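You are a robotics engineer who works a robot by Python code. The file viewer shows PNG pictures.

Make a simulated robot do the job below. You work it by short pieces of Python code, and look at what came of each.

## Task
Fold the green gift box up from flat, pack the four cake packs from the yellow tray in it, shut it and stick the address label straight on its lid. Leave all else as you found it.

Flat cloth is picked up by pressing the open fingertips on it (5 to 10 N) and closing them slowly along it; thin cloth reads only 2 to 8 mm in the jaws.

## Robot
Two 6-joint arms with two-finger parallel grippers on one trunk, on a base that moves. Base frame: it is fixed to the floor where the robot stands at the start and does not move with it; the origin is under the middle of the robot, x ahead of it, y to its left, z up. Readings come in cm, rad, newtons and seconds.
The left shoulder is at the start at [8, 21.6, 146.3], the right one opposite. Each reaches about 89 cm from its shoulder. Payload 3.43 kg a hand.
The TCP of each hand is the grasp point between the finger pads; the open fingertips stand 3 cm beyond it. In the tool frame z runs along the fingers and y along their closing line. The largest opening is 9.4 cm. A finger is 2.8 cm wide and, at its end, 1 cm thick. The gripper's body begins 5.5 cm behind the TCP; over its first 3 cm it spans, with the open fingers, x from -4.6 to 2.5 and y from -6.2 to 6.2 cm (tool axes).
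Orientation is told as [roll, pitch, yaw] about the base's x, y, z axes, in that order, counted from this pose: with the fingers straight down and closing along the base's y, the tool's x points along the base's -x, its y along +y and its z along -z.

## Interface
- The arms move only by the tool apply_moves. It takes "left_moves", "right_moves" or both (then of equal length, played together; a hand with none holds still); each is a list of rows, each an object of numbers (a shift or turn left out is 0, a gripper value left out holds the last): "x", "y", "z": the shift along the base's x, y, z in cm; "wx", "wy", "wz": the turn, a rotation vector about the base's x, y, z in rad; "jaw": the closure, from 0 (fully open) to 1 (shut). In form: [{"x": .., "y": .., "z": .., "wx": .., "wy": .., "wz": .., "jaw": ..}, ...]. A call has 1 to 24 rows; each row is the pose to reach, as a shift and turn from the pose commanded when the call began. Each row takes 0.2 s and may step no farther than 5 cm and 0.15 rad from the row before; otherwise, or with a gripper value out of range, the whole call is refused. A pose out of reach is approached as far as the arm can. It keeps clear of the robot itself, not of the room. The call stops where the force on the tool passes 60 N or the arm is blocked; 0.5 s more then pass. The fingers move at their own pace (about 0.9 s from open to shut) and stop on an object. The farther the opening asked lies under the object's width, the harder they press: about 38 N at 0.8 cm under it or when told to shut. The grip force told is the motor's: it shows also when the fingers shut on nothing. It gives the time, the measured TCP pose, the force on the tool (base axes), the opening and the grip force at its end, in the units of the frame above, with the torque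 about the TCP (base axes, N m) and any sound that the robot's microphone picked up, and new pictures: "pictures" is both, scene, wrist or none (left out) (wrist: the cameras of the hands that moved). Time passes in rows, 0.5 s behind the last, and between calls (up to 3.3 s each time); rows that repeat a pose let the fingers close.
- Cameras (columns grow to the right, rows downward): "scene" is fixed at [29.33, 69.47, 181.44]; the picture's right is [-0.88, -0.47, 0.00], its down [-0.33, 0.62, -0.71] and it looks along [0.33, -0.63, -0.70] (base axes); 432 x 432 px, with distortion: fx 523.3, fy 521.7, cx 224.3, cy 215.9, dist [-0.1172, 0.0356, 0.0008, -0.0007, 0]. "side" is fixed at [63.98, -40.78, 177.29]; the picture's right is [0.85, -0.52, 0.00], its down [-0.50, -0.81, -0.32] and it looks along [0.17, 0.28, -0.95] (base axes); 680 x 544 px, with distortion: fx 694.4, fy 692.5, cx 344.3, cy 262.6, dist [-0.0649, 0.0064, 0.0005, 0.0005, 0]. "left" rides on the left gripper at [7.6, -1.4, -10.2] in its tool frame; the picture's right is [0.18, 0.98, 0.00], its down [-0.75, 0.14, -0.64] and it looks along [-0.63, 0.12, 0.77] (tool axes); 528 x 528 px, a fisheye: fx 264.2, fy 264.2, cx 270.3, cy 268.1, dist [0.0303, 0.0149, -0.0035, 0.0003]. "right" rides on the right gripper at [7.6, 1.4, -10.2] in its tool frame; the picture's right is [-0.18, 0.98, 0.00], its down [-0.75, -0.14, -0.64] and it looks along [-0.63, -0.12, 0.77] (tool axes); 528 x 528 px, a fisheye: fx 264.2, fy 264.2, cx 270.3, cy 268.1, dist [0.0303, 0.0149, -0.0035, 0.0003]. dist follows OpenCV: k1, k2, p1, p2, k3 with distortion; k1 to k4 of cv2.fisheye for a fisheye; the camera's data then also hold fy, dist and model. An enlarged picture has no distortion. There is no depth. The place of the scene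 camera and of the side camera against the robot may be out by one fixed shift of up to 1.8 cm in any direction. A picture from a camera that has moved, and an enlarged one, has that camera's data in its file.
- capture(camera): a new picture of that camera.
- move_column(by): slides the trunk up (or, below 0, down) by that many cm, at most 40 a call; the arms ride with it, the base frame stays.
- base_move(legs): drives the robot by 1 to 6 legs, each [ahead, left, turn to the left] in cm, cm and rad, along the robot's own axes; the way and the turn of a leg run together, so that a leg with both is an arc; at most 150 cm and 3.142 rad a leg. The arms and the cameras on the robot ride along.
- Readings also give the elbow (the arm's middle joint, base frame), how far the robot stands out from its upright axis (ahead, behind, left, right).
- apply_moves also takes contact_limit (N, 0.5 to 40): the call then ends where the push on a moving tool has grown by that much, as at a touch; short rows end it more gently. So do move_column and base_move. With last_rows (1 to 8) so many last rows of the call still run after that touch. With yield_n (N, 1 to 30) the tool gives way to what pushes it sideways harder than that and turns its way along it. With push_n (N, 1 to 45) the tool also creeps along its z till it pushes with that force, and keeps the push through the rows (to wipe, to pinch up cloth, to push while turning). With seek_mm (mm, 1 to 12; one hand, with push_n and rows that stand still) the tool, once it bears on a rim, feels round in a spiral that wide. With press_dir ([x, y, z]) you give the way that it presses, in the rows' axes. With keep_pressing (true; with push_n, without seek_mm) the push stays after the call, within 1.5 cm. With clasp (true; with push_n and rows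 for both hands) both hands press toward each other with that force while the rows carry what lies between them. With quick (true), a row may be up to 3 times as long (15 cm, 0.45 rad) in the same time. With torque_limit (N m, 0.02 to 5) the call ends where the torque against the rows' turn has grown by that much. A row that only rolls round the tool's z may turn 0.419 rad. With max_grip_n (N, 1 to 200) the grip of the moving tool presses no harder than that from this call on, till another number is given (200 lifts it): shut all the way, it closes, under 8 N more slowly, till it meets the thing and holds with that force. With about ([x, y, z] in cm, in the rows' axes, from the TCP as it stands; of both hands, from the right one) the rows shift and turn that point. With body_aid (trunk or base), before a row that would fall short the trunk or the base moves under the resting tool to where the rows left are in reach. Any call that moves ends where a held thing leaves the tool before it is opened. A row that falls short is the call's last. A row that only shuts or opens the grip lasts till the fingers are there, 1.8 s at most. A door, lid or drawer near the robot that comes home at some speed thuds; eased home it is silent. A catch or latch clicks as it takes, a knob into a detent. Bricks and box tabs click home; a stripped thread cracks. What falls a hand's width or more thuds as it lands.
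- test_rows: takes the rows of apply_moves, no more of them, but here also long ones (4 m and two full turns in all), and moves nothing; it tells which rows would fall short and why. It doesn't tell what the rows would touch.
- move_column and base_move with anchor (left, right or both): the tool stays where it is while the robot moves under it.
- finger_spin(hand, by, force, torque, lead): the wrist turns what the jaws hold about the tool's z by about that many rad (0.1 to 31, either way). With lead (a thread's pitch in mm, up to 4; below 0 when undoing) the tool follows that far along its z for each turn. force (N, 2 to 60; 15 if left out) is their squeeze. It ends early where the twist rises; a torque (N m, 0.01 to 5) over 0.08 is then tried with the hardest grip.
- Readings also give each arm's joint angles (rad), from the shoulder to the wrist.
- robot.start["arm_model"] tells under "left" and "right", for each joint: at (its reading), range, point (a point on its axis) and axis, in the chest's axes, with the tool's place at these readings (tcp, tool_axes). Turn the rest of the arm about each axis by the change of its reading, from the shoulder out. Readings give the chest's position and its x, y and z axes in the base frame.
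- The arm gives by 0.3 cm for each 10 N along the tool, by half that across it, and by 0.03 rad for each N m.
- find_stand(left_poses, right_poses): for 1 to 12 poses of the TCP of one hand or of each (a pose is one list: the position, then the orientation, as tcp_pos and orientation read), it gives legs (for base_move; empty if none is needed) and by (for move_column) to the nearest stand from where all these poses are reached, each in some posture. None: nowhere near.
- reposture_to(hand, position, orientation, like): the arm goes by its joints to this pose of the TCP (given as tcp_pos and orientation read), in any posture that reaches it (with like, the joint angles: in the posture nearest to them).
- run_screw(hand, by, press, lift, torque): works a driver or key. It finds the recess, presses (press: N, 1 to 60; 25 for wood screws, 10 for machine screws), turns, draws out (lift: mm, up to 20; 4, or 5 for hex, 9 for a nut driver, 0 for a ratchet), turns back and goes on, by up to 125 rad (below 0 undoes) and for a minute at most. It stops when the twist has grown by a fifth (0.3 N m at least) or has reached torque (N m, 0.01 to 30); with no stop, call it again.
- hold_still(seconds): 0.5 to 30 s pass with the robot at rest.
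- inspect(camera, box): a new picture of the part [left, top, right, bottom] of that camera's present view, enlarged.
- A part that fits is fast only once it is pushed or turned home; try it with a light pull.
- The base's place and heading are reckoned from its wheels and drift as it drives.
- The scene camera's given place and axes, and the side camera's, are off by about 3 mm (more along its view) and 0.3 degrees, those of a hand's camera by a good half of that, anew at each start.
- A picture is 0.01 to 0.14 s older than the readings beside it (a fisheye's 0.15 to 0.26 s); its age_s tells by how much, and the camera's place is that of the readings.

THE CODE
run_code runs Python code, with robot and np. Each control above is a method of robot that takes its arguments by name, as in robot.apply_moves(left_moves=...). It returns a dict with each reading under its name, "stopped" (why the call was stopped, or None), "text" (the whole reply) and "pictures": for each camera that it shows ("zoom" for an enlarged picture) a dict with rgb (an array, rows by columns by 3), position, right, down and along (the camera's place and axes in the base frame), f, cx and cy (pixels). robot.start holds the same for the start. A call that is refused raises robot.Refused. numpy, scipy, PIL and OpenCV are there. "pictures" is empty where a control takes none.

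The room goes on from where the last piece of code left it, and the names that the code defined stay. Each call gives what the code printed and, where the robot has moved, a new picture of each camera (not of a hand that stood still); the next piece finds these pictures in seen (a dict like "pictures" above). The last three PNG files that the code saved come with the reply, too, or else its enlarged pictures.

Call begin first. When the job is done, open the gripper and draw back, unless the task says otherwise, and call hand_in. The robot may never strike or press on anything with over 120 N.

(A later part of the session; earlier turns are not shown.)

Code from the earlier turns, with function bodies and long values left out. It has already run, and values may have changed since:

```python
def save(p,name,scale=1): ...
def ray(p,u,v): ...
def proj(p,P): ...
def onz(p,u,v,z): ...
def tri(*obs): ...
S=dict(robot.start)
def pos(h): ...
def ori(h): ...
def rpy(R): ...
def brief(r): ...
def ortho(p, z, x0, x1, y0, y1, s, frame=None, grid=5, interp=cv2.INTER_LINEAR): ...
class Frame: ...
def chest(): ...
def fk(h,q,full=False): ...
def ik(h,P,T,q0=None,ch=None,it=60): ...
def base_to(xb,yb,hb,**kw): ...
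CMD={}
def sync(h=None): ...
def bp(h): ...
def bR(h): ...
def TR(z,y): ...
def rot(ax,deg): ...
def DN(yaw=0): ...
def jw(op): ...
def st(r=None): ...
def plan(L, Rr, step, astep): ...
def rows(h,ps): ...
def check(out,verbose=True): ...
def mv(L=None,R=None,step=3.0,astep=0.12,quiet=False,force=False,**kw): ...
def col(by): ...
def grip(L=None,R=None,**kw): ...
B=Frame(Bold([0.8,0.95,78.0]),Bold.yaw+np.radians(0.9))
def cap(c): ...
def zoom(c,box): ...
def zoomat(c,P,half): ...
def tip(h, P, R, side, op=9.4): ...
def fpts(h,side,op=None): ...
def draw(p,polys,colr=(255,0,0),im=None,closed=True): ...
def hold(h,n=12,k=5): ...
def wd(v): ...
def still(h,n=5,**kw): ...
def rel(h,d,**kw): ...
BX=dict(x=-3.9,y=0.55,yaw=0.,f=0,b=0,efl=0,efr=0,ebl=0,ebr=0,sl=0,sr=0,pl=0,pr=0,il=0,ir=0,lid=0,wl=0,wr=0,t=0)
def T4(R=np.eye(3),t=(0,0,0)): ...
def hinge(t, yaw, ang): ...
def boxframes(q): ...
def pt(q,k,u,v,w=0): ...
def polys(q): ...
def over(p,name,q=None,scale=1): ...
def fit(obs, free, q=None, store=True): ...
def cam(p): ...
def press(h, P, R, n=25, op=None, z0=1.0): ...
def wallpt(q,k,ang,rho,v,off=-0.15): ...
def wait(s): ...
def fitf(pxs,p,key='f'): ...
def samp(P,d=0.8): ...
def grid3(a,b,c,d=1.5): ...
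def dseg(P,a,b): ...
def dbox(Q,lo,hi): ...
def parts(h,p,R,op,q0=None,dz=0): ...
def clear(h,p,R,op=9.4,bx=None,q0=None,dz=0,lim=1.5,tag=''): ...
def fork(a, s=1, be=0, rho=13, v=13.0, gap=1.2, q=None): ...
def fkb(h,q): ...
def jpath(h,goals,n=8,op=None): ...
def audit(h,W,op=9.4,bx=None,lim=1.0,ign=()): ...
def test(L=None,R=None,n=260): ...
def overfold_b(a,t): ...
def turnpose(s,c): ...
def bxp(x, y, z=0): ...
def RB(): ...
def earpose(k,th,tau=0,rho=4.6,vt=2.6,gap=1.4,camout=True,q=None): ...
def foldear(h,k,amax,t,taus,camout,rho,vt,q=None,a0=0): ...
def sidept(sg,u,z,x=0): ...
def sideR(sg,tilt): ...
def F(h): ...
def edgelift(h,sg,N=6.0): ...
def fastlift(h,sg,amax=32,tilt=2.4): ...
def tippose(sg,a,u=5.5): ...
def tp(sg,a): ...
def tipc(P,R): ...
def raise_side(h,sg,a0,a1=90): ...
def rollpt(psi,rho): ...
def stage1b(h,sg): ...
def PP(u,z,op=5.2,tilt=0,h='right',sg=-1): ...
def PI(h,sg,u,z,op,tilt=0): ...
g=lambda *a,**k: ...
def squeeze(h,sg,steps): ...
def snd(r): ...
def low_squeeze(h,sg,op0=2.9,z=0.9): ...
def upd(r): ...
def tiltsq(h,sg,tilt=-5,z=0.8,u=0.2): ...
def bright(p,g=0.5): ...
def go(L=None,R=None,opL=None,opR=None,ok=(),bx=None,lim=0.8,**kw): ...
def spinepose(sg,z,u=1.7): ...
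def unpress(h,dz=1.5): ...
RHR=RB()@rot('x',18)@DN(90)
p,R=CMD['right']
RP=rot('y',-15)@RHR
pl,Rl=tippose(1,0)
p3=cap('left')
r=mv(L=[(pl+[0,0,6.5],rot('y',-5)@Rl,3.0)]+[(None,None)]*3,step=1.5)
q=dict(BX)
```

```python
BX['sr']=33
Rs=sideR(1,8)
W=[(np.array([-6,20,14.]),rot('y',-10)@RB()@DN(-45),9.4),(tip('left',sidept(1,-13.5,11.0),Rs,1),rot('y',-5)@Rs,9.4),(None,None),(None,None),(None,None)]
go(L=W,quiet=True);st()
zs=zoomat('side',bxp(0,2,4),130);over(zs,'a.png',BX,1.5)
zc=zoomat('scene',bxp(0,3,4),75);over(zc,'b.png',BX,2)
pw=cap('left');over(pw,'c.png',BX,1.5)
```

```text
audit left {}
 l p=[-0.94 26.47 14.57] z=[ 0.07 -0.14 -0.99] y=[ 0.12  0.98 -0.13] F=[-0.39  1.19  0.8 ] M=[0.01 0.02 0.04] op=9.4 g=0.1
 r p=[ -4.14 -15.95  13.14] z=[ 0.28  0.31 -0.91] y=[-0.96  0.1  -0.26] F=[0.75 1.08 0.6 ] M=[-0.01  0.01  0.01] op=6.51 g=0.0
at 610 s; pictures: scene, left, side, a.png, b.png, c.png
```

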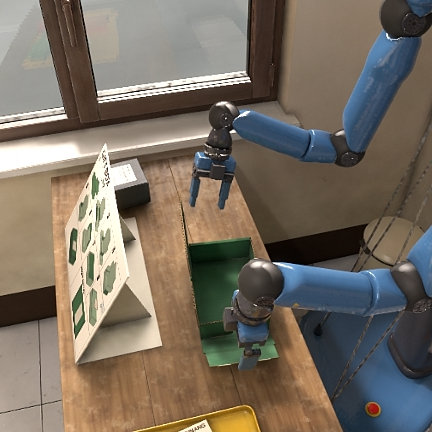

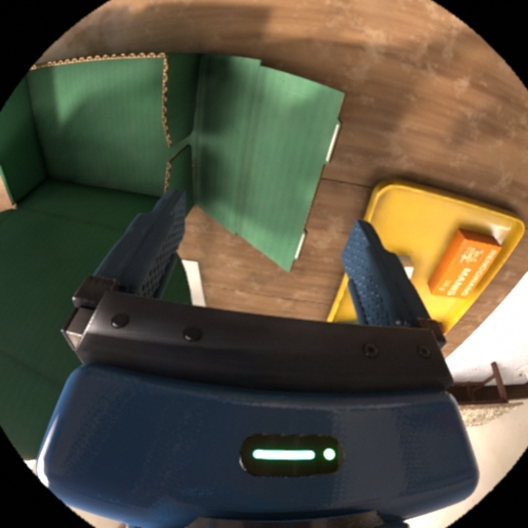

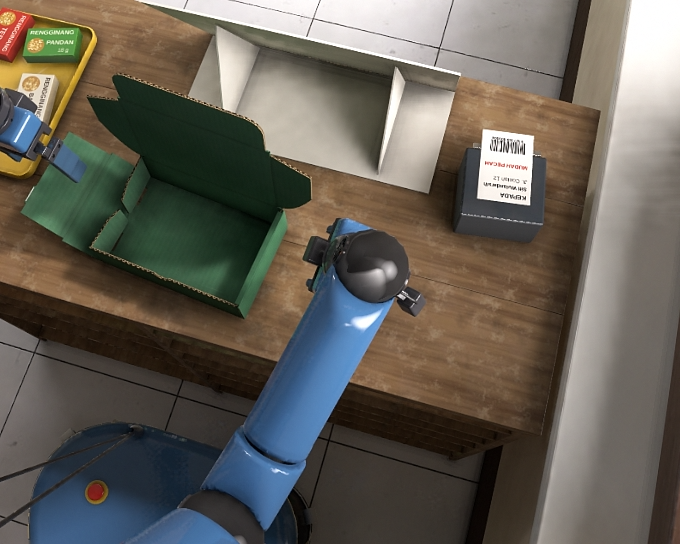

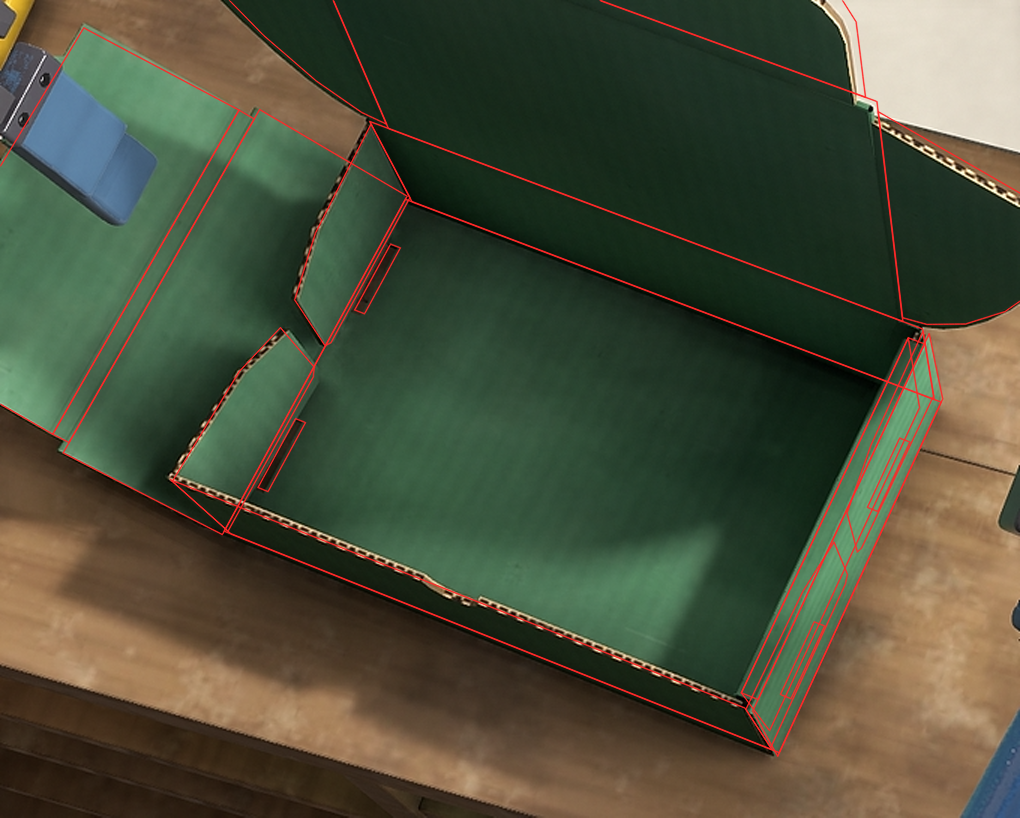

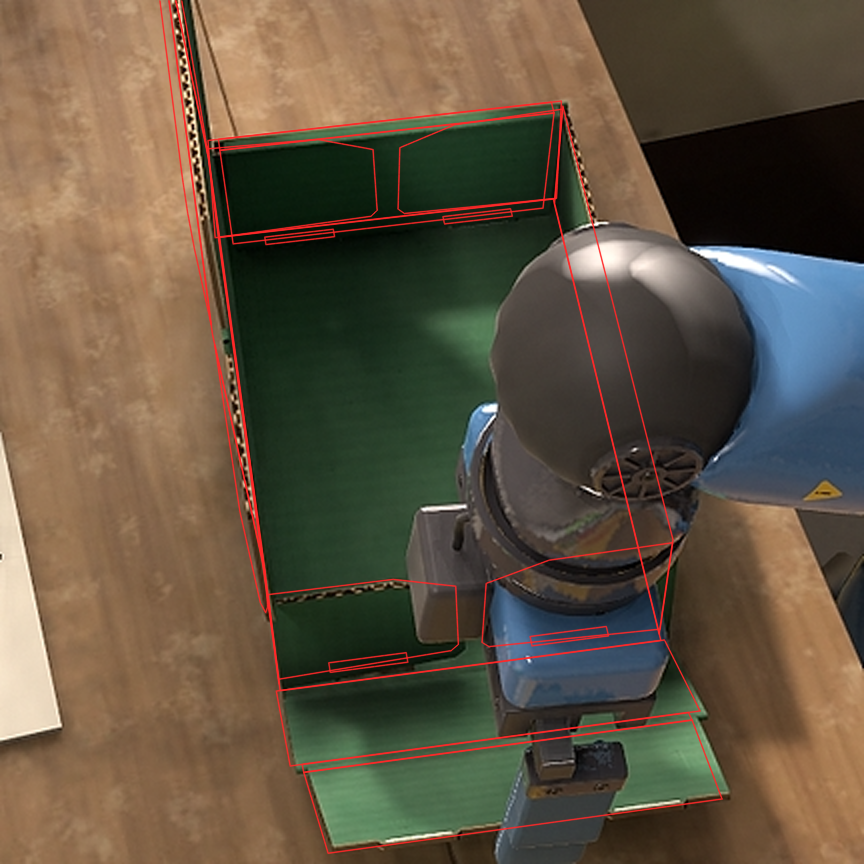

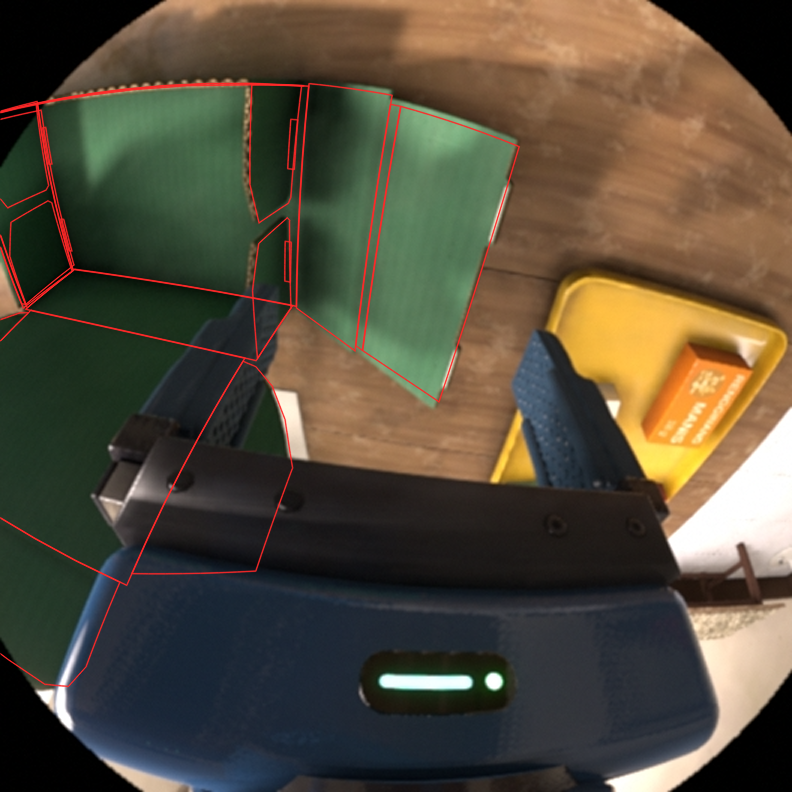

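```python
BX['x']-=0.08;BX['y']+=0.04;BX['lid']=-2;BX['sr']=34
Ph=bxp(-0.8,-4.5)
go(R=[([-4,-6,13],rot('y',-8)@RHR,6.5),(tipc(Ph+[0,-1.5,8.5],RHR),RHR,6.5),(tipc(Ph+[0,0,3],RHR),RHR,6.5)],quiet=True)
press('right',Ph,RHR,26,6.5)
Pf=raise_side('left',1,34,89)
```

```text
audit right {}
press right [-4.75  0.25  3.49] [-2.28 -1.83 26.  ] None
audit left {}
t=618.1 stop=None
 l p=[-1.7  19.68 12.92] z=[-0.01 -0.14 -0.99] y=[ 0.11  0.98 -0.14] F=[0.05 0.78 1.5 ] M=[0.07 0.02 0.01] op=9.4 g=0.0
 r p=[-4.74  0.25  3.49] z=[ 0.03  0.3  -0.95] y=[-0.99  0.1   0.  ] F=[-2.   -1.82 24.  ] M=[-0.15  0.32  0.02] op=6.51 g=0.2
t=620.4 stop=None
 l p=[-2.52 13.4  14.81] z=[-0.01 -0.14 -0.99] y=[ 0.1   0.98 -0.14] F=[0.13 0.43 0.2 ] M=[0.04 0.   0.04] op=9.4 g=0.1
 r p=[-4.74  0.25  3.49] z=[ 0.03  0.3  -0.95] y=[-0.99  0.1   0.  ] F=[-3.15 -1.15 24.8 ] M=[-0.15  0.31  0.03] op=6.51 g=0.2
at 620 s; pictures: scene, right, left, side
```

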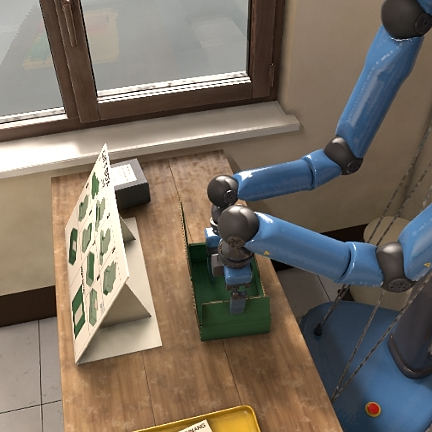

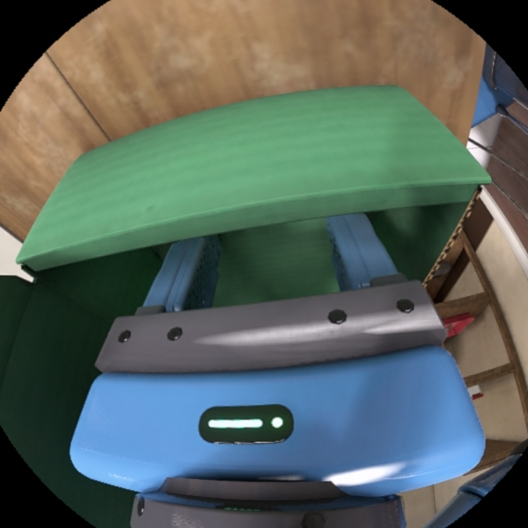

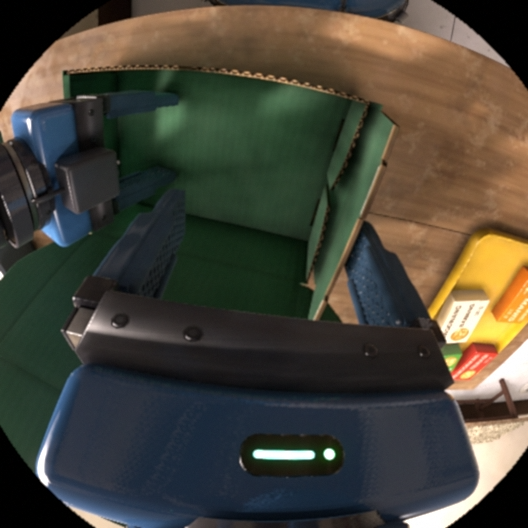

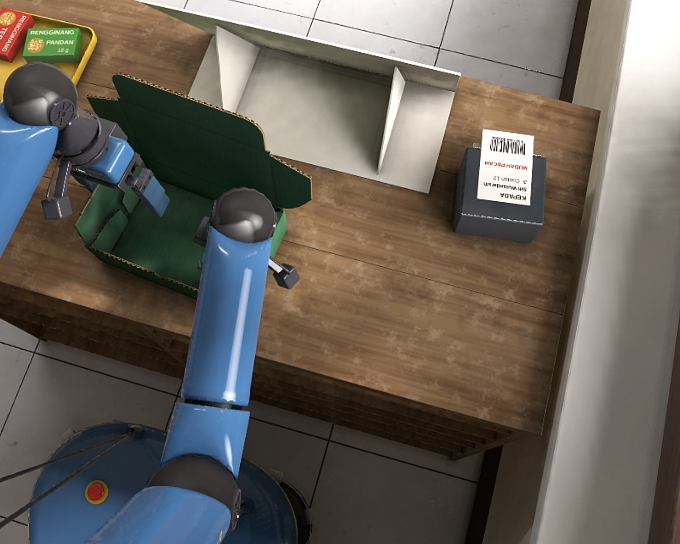

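```python
h='left';sg=1
Pq=stage1b(h,sg)
save(cap('left'),'c.png',1.5)
```

```text
t=623.7 stop=None
 l p=[-2.73 10.48 11.65] z=[-0.01 -0.08 -1.  ] y=[ 0.11  0.99 -0.08] F=[-0.37  0.63  2.2 ] M=[ 0.08 -0.    0.  ] op=5.19 g=0.3
 r p=[-4.74  0.25  3.49] z=[ 0.03  0.3  -0.95] y=[-0.99  0.1   0.  ] F=[-1.29 -2.09 24.5 ] M=[-0.11  0.32  0.  ] op=6.51 g=0.6
at 624 s; pictures: scene, left, side, c.png
```

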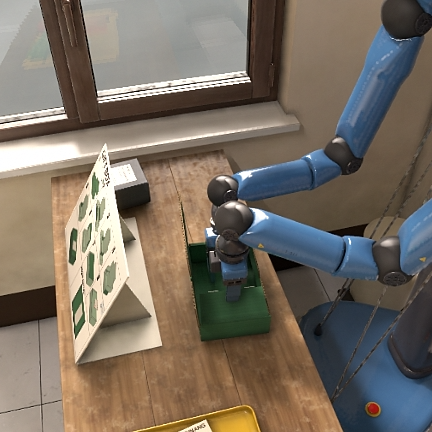

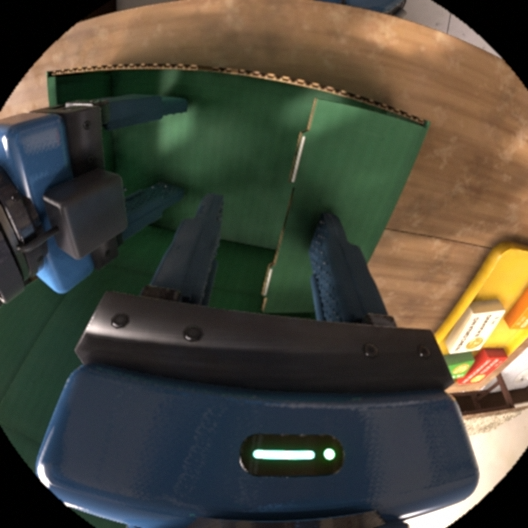

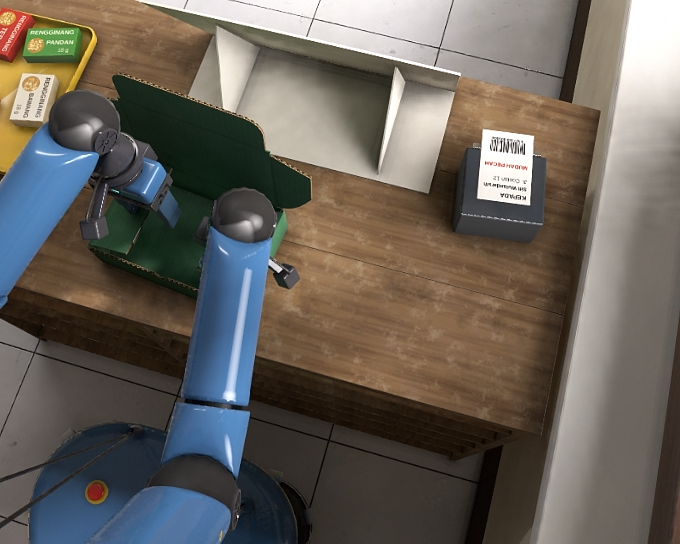

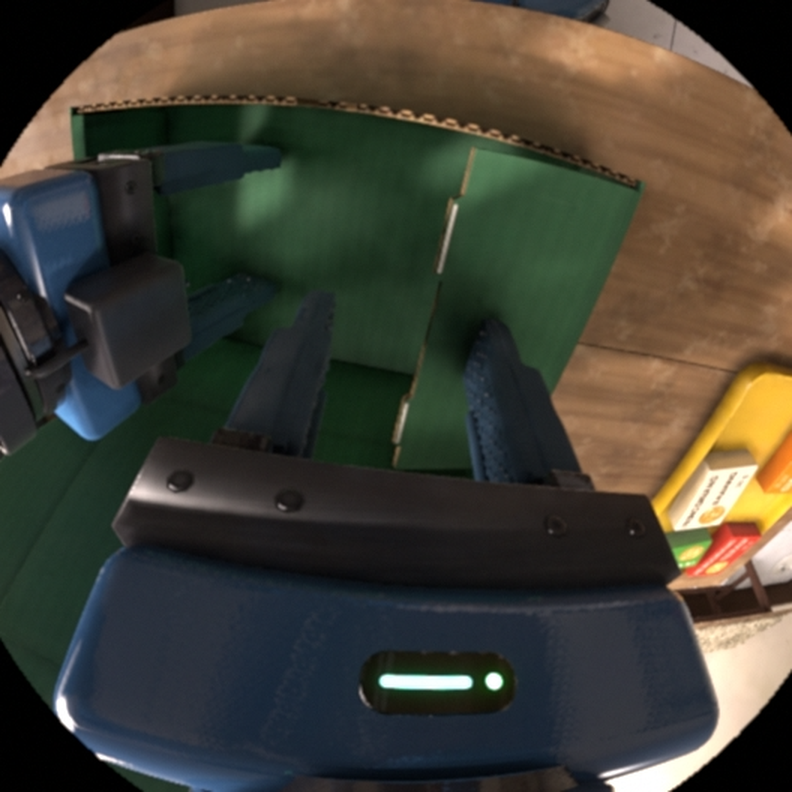

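```python
for u,z in[(5.2,7.6),(5.4,6.9),(5.5,6.2)]:
    r=mv(L=[PP(u,z,h=h,sg=sg),(None,None),(None,None)],step=0.4,quiet=True);print(u,z,F(h),r['stopped'])
    if np.linalg.norm(F(h))>12:break
save(cap('left'),'b.png',1.5)
wait(6)
W=[PP(5.0,7.6,h=h,sg=sg),PP(4.6,9.0,h=h,sg=sg),PP(3.2,10.8,h=h,sg=sg),PP(1.5,12.0,h=h,sg=sg)]
audit(h,W,5.2)
```

```text
5.2 7.6 [-0.15  0.42  1.4 ] None
5.4 6.9 [1.04 0.67 2.1 ] None
5.5 6.2 [0.11 1.28 1.6 ] None
audit left {}
at 633 s; pictures: scene, left, side, b.png
```

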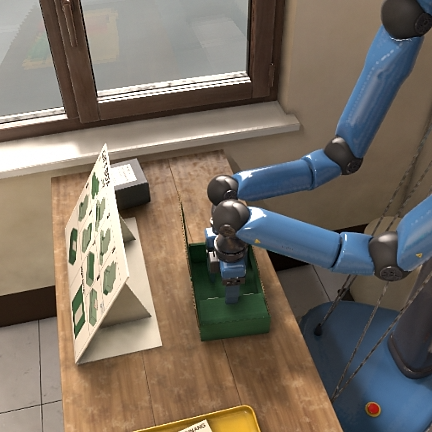

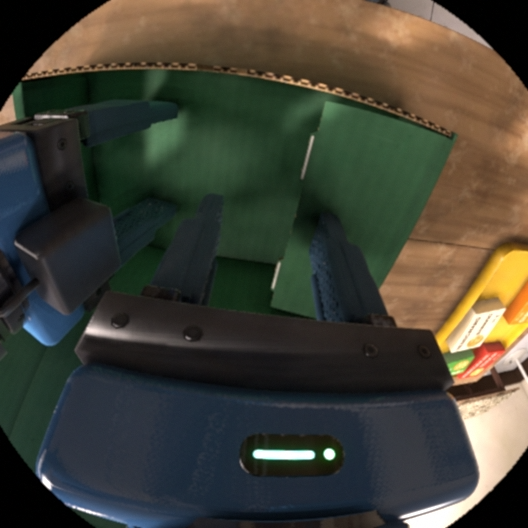

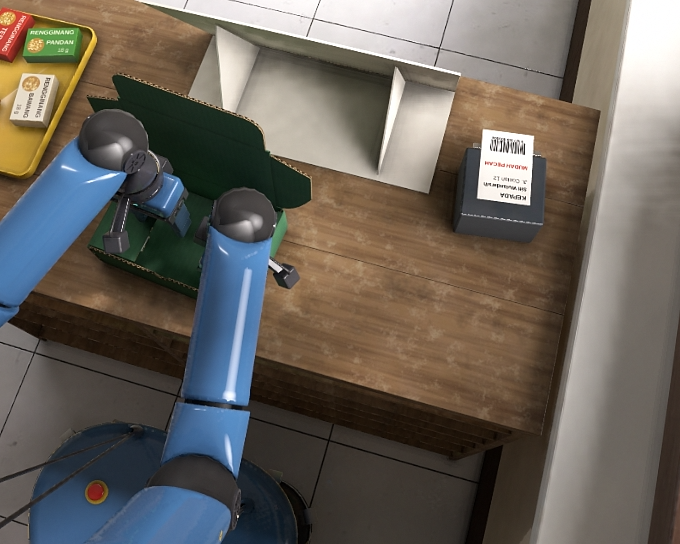

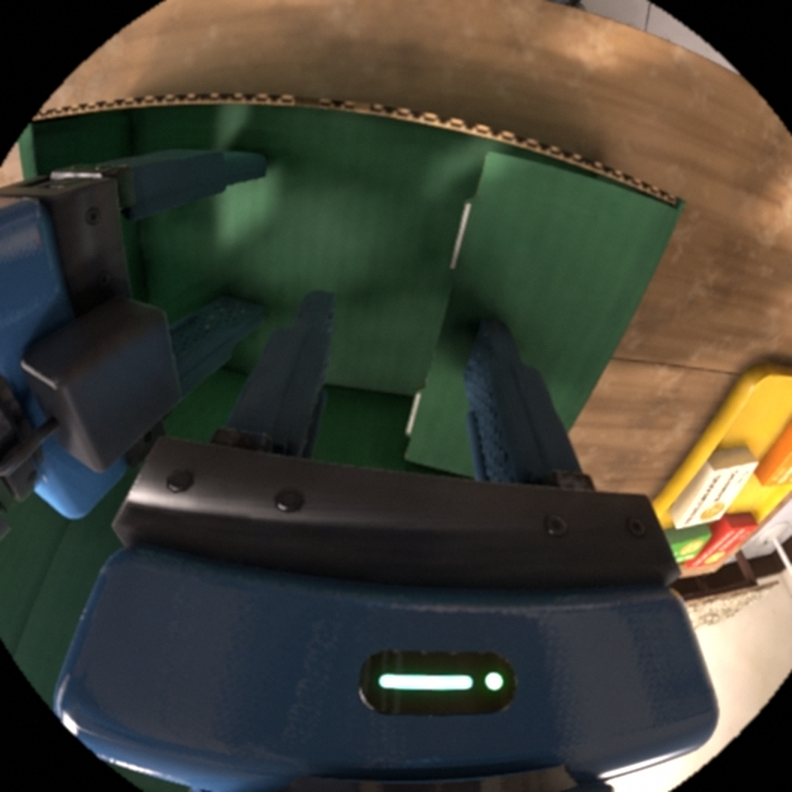

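```python
W=[PP(5.0,7.6,h=h,sg=sg),PP(4.4,9.0,h=h,sg=sg),PP(3.2,10.8,h=h,sg=sg),PP(1.5,12.0,h=h,sg=sg),PI(h,sg,4,12.6,6.5,8),(None,None),(None,None),(None,None)]
go(L=W,step=1.0,ok=('fing-ir','fing-pr','fing-sr'))
pw=cap('left');q=dict(BX);q.update(sr=62,pr=30,ir=30);over(pw,'c.png',q,1.5)
zs=zoomat('side',sidept(1,0,6),110);over(zs,'a.png',q,1.5)
```

```text
audit left {}
t=636.3 stop=None
 l p=[-2.26 16.9  15.14] z=[ 0.06 -0.14 -0.99] y=[ 0.11  0.98 -0.14] F=[-0.42 -0.15 -1.6 ] M=[-0.01 -0.02  0.  ] op=6.49 g=0.1
 r p=[-4.72  0.26  3.49] z=[ 0.03  0.3  -0.95] y=[-0.99  0.1   0.  ] F=[-3.32 -2.64 24.9 ] M=[-0.09  0.32  0.02] op=6.51 g=0.1
at 636 s; pictures: scene, left, side, c.png, a.png
```

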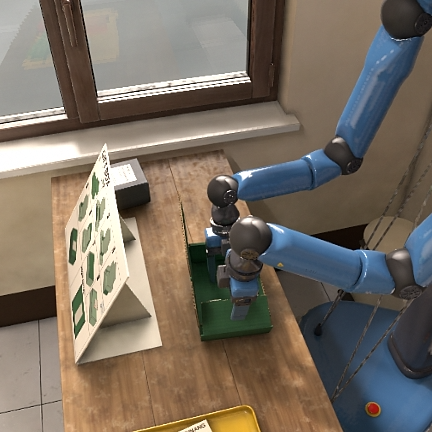

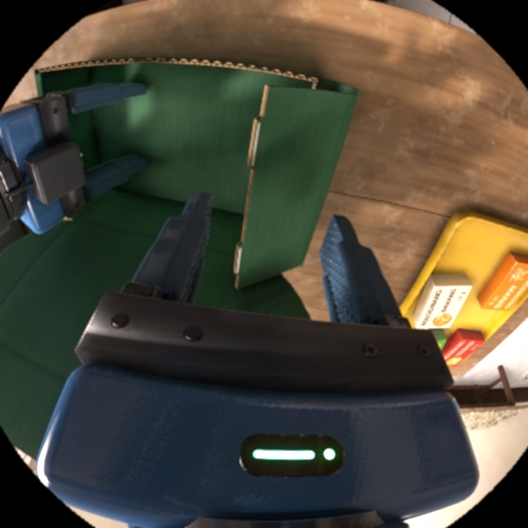

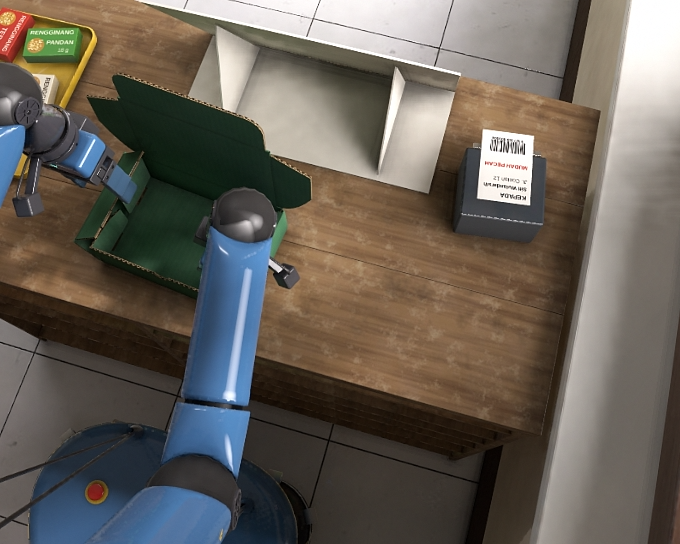

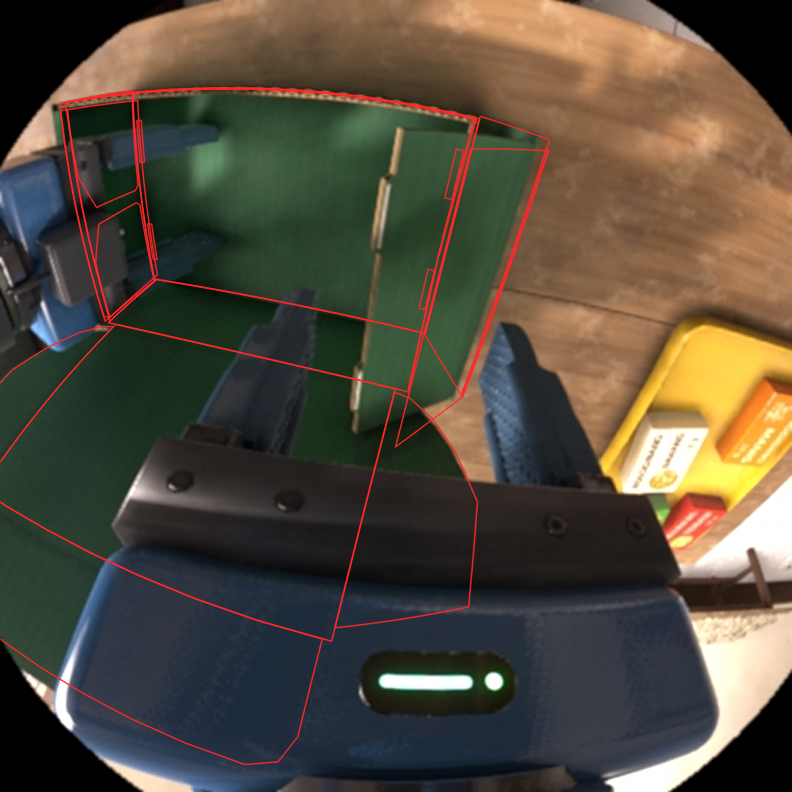

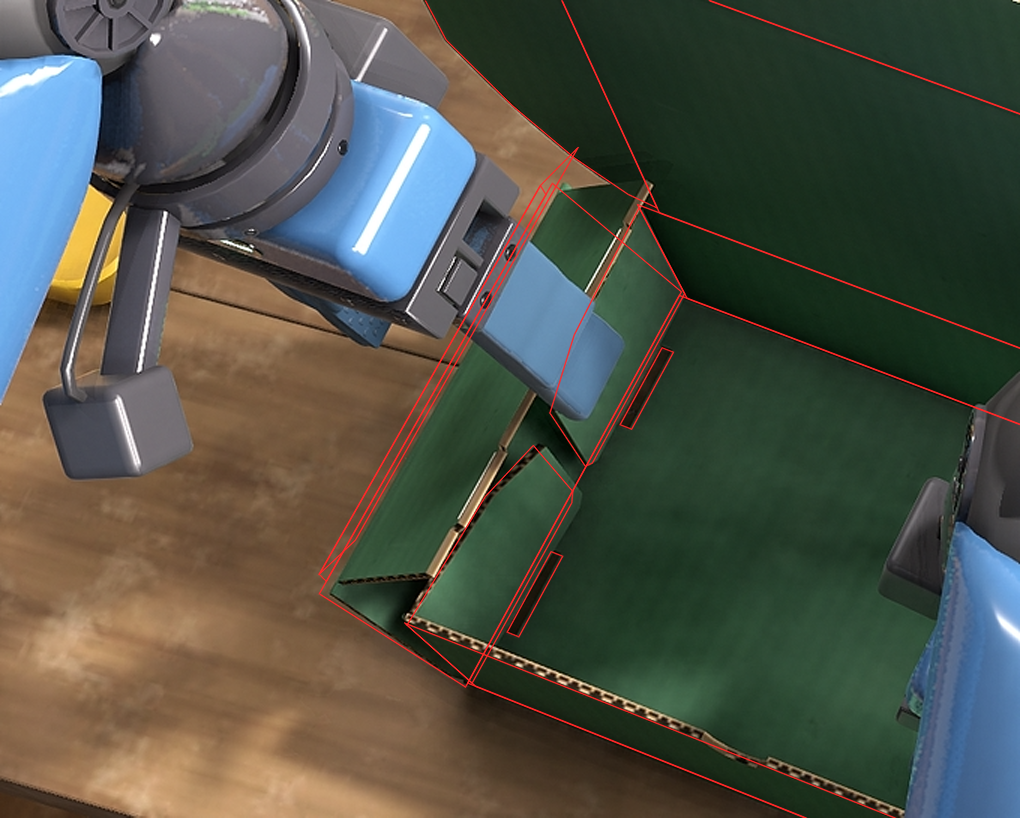

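```python
def px(u,v,s): return ((u+.5)/s-.5,(v+.5)/s-.5)
a=tri((pw,*px(400,129,1.5)),(zs,*px(430,577,1.5)));b=tri((pw,*px(357,432,1.5)),(zs,*px(648,183,1.5)))
print(a,b)
def toS(P,sg=1):
    d=RB().T@(np.array(P)-sidept(sg,0,0));return np.array([-sg*d[1],d[2],d[0]])
for t in (a,b): print(toS(t if np.ndim(t[0])==0 else t[0]))
t=tri((pw,*px(535,140,1.5)),(zs,*px(330,593,1.5)));print(toS(t if np.ndim(t[0])==0 else t[0]))
```

```text
(array([-9.35, 15.59, 11.23]), [0.0, 0.0]) (array([ 4.75, 14.16, 11.38]), [0.16, 0.16])
[ 2.61 11.23 -7.12]
[ 2.51 11.38  7.05]
[-2.41  6.44 -7.68]
at 636 s; pictures: none, as the robot has not moved
```

```python
BX.update(sr=69,pr=34,ir=34)
seq=[(-0.3,12.2),(0,10.2),(2,9.6),(3.6,8.6),(4.2,7.3),(4.6,6.1),(4.6,5.4)]
audit(h,[PI(h,sg,u,z,6.5,8) for u,z in seq],6.5)
for u,z in seq[:4]:
    r=mv(L=[PI(h,sg,u,z,6.5,8),(None,None)],step=0.8,quiet=True);print(u,z,F(h),r['stopped'])
    if np.linalg.norm(F(h))>10:break
still(h,2)
save(cap('left'),'c.png',1.5)
```

```text
audit left {'fing-ir': (-0.4, 6), 'fing-sr': (-0.3, 9), 'fing-pr': (-0.3, 9)}
-0.3 12.2 [ 0.23 -0.49 -0.1 ] None
0 10.2 [-0.44  0.55 -0.1 ] None
2 9.6 [ 0.01 -0.28  1.1 ] None
3.6 8.6 [ 0.64 -0.19  0.2 ] None
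l p [-1.77 17.44 11.17] cmd [-1.99 17.45 11.12] F [1.89 0.83 0.5 ] M [-0.04  0.03  0.  ] None
at 641 s; pictures: scene, left, side, c.png
```

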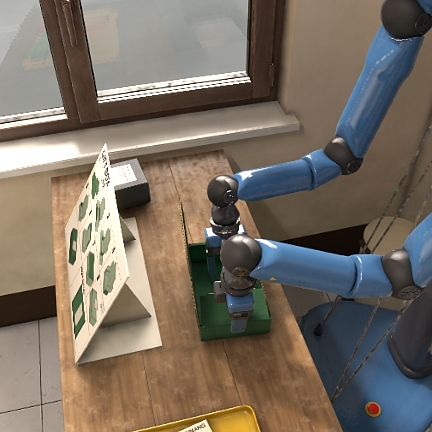

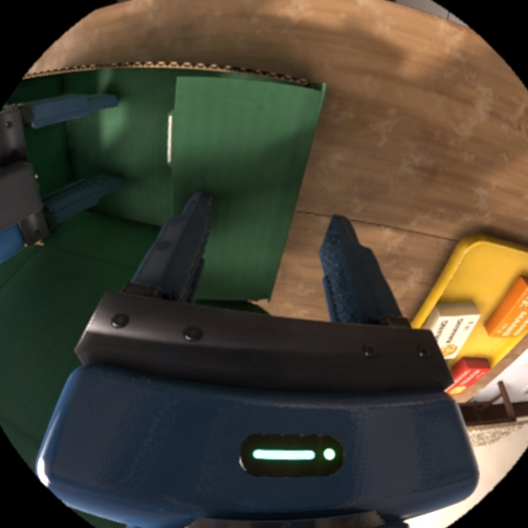

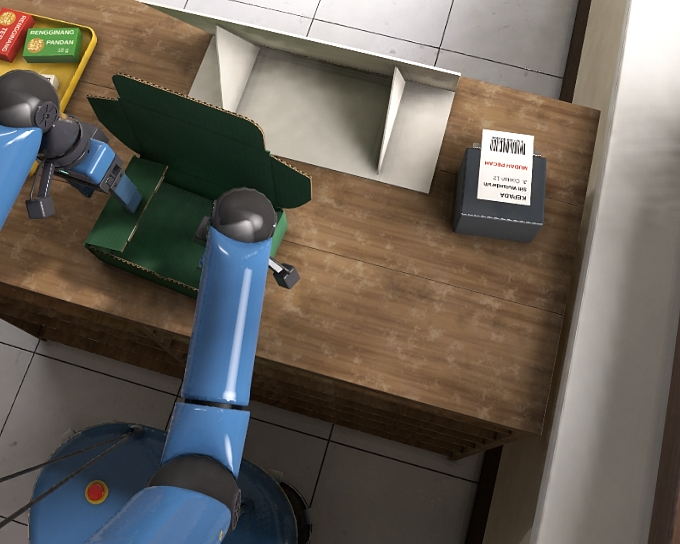

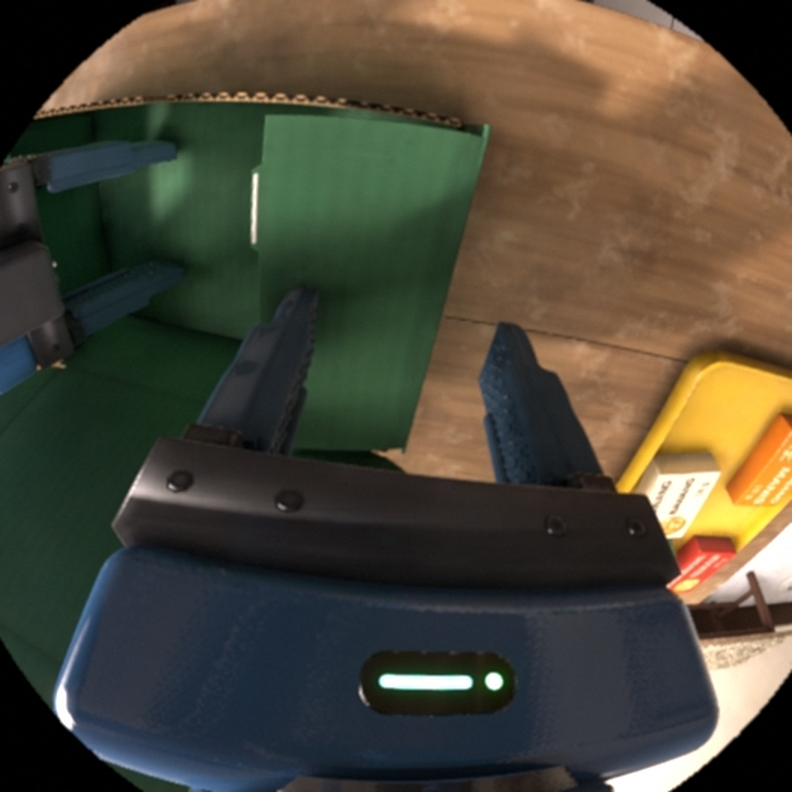

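```python
for u,z in seq[4:]:
    r=mv(L=[PI(h,sg,u,z,6.5,8),(None,None)],step=0.6,quiet=True);print(u,z,F(h),r['stopped'])
    if np.linalg.norm(F(h))>10:break
else:
    squeeze(h,sg,[(4.55,5,5.7,5),(4.45,4.6,4.9,2),(4,3.9,4.4,0)])
still(h,2)
save(cap('left'),'c.png',1.5)
```

```text
4.2 7.3 [-0.06 -0.36  1.4 ] None
4.6 6.1 [-0.2 -0.5  1.3] None
4.6 5.4 [-0.15  0.28  1.3 ] None
(4.55, 5, 5.7) F [ 0.57 -0.13  1.5 ] op 5.72 g 0.4 None []
(4.45, 4.6, 4.9) F [0.45 1.5  2.1 ] op 4.91 g 1.1 None []
(4, 3.9, 4.4) F [0.92 2.57 5.3 ] op 4.49 g 2.0 None []
l p [-2.23 15.63  7.01] cmd [-2.18 15.62  6.9 ] F [-0.36  2.68  5.2 ] M [ 0.04  0.07 -0.01] None
at 647 s; pictures: scene, left, side, c.png
```

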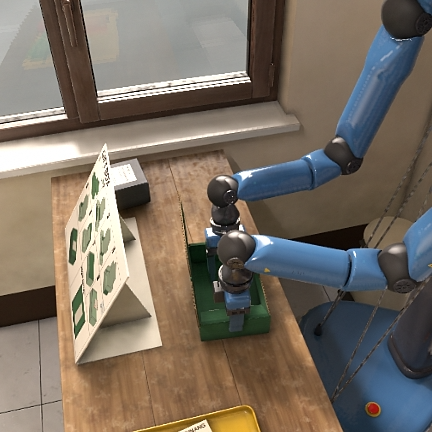

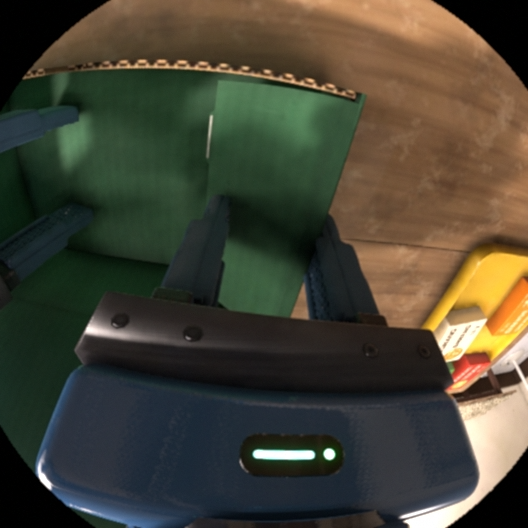

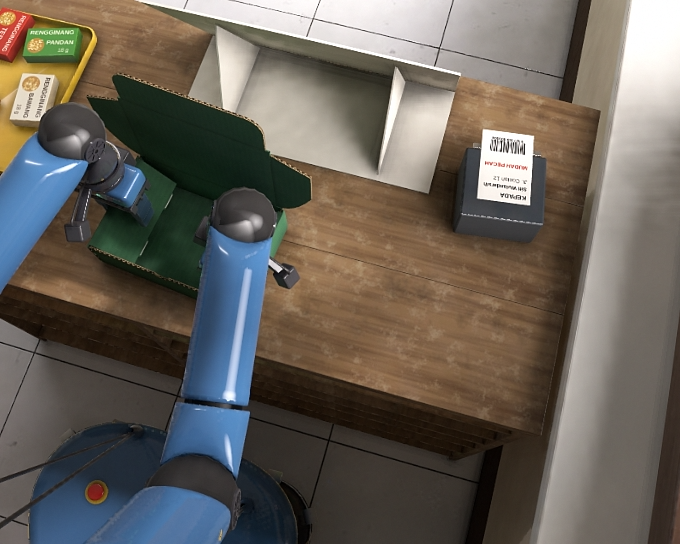

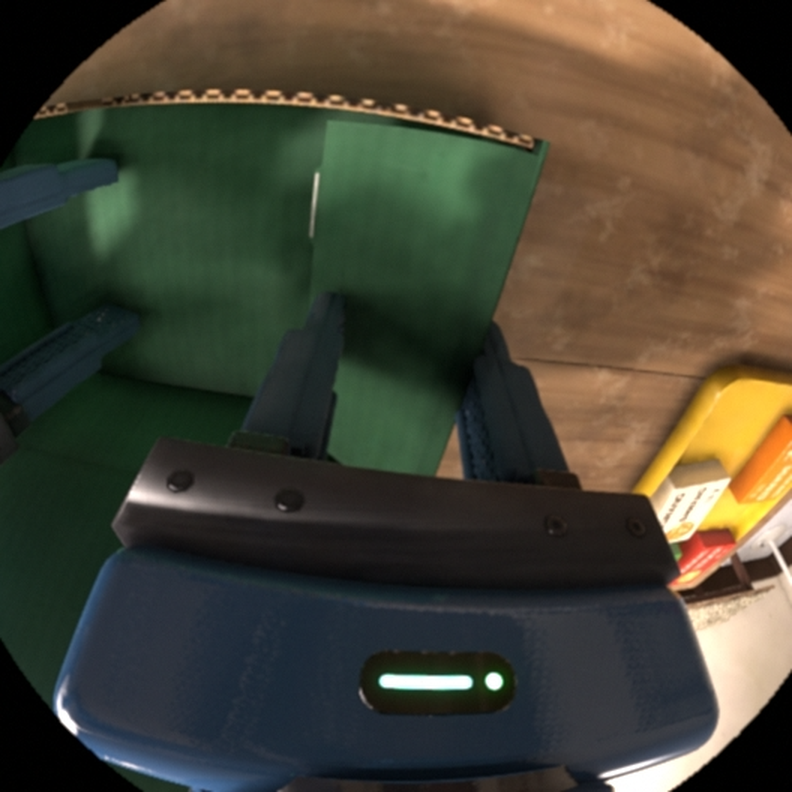

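```python
squeeze(h,sg,[(3.45,3.2,3.8,0),(2.85,2.7,3.2,0),(2.25,2.45,2.55,0),(1.7,2.35,2,0)])
still(h,2)
save(cap('left'),'c.png',1.5);save(bright(zoomat('side',sidept(1,1,3),70),0.6),'a.png',1.5)
```

```text
(3.45, 3.2, 3.8) F [-1.5   3.21 19.9 ] op 3.89 g 4.2 None []
l p [-2.19 15.82  6.94] cmd [-2.16 15.87  6.2 ] F [-2.14  3.12 20.3 ] M [0.27 0.06 0.04] None
at 648 s; pictures: scene, left, side, c.png, a.png
```

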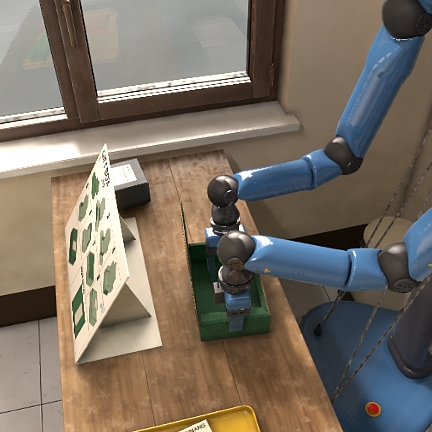

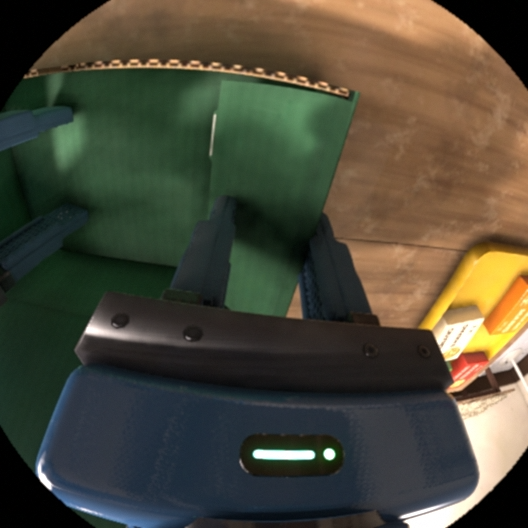

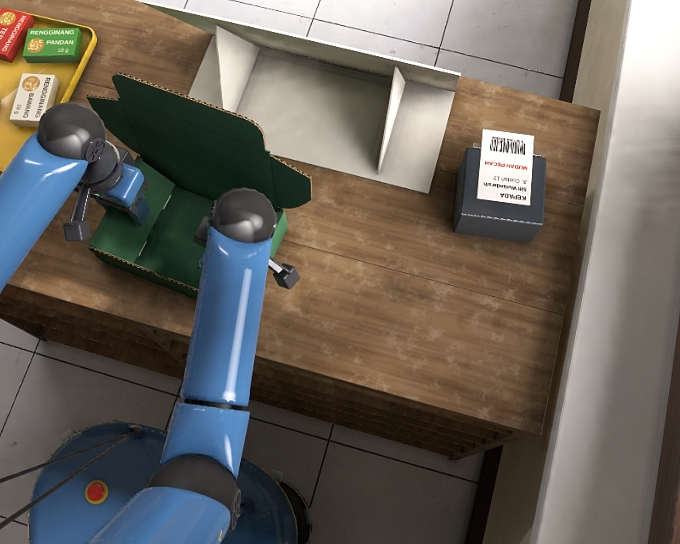

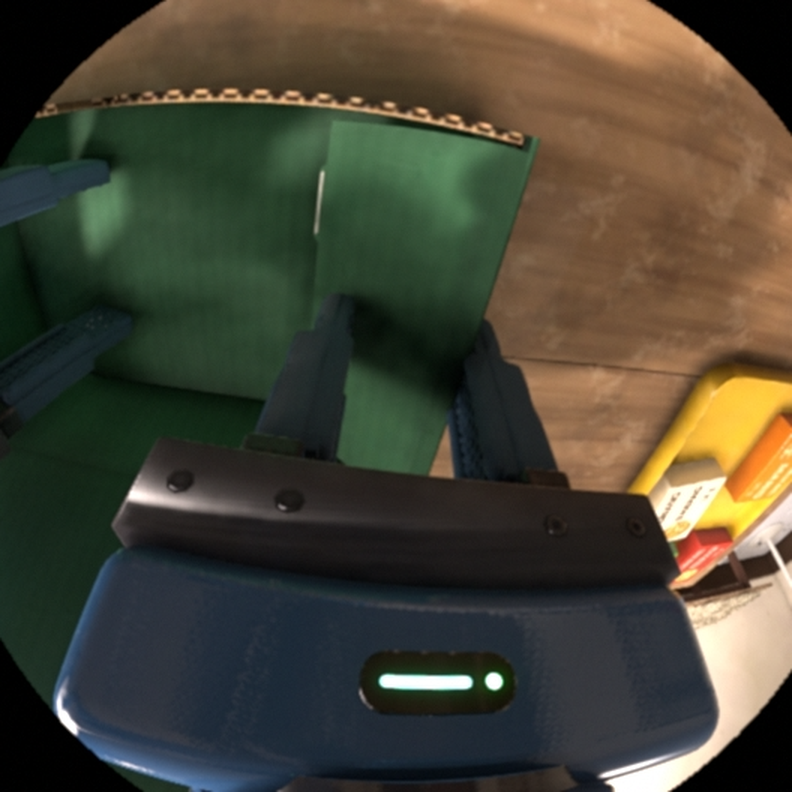

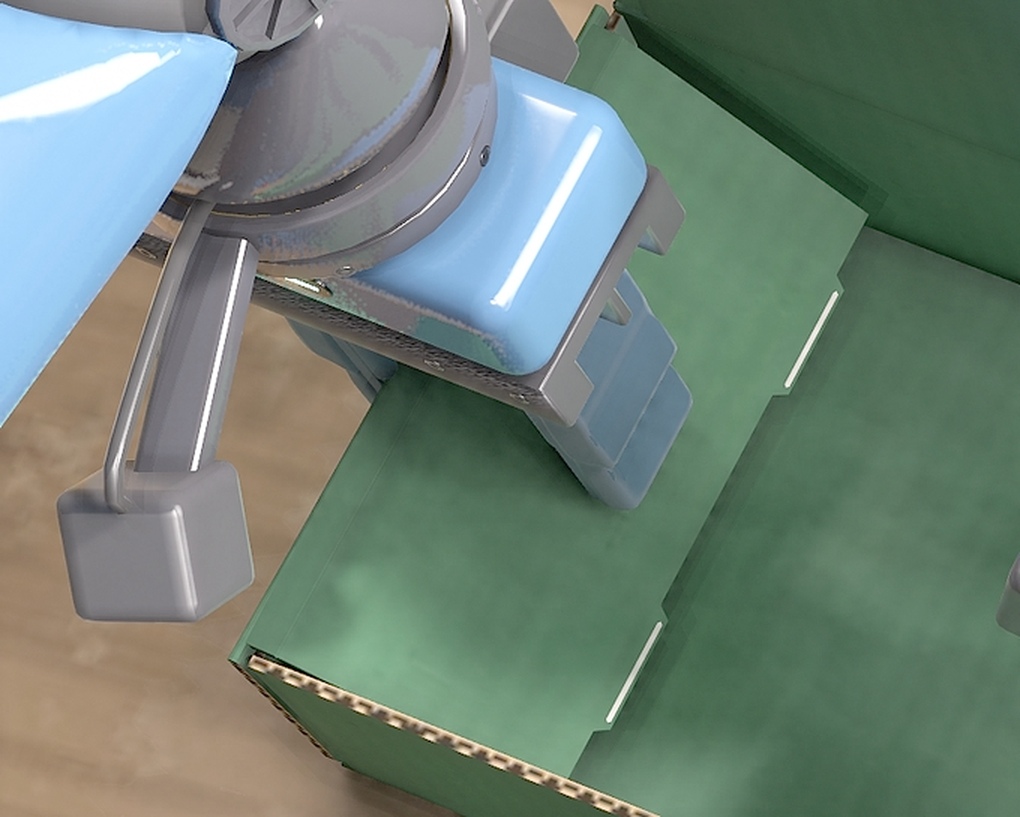

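```python
squeeze(h,sg,[(3.7,4.0,4.3,1),(3.9,4.0,4.4,6)])
print(B.R.T@np.array(S[h+'_moment']),bp(h),CMD[h][0])
squeeze(h,sg,[(3.7,3.6,4.05,7),(3.45,3.2,3.8,7)])
print(B.R.T@np.array(S[h+'_moment']),bp(h),CMD[h][0])
if np.linalg.norm(F(h))<10:
    squeeze(h,sg,[(2.85,2.7,3.15,6),(2.25,2.45,2.55,5)])
    print(B.R.T@np.array(S[h+'_moment']),bp(h),CMD[h][0])
still(h,2)
save(cap('left'),'c.png',1.5);save(bright(zoomat('side',sidept(1,1,3),70),0.6),'a.png',1.5)
```

```text
(3.7, 4.0, 4.3) F [-0.35 -2.56  0.9 ] op 4.29 g 0.7 None []
(3.9, 4.0, 4.4) F [-0.45 -1.78  0.6 ] op 4.41 g 0.7 None []
[-0.07  0.03 -0.01] [-2.08 16.    6.65] [-2.14 16.02  6.75]
(3.7, 3.6, 4.05) F [ 0.12  3.19 -0.5 ] op 3.83 g 3.5 None []
(3.45, 3.2, 3.8) F [-0.37  0.48  3.2 ] op 3.82 g 2.2 None []
[ 0.02 -0.01  0.01] [-2.16 16.26  6.02] [-2.12 16.22  5.95]
(2.85, 2.7, 3.15) F [-0.35  2.25  4.6 ] op 3.22 g 2.1 None []
  ** extra {'stopped in row 3 (left hand)': 'the held thing left the tool; the commanded pose is now the measured one'}
t=655.8 stop=stopped in row 3 (left hand): the held thing left the tool; the commanded pose is now the measured one
  !! stopped in row 3 (left hand): the held thing left the tool; the commanded pose is now the measured one
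 l p=[-2.07 16.81  5.5 ] z=[-0.   -0.08 -1.  ] y=[ 0.11  0.99 -0.08] F=[-0.4   1.76  0.3 ] M=[ 0.01  0.06 -0.01] op=2.47 g=2.5
 r p=[-4.72  0.25  3.49] z=[ 0.03  0.31 -0.95] y=[-0.99  0.1   0.  ] F=[-1.96 -0.62 26.4 ] M=[-0.11  0.32  0.04] op=6.51 g=0.4
(2.25, 2.45, 2.55) F [-0.4   1.76  0.3 ] op 2.47 g 2.5 stopped in row 3 (left hand): the held thing left the tool; the commanded pose is now the measured one []
[ 0.01  0.06 -0.01] [-2.07 16.81  5.5 ] [-2.07 16.81  5.5 ]
l p [-1.96 16.7   5.55] cmd [-2.07 16.81  5.5 ] F [0.26 0.86 2.6 ] M [0.01 0.01 0.01] None
at 657 s; pictures: scene, left, side, c.png, a.png
```

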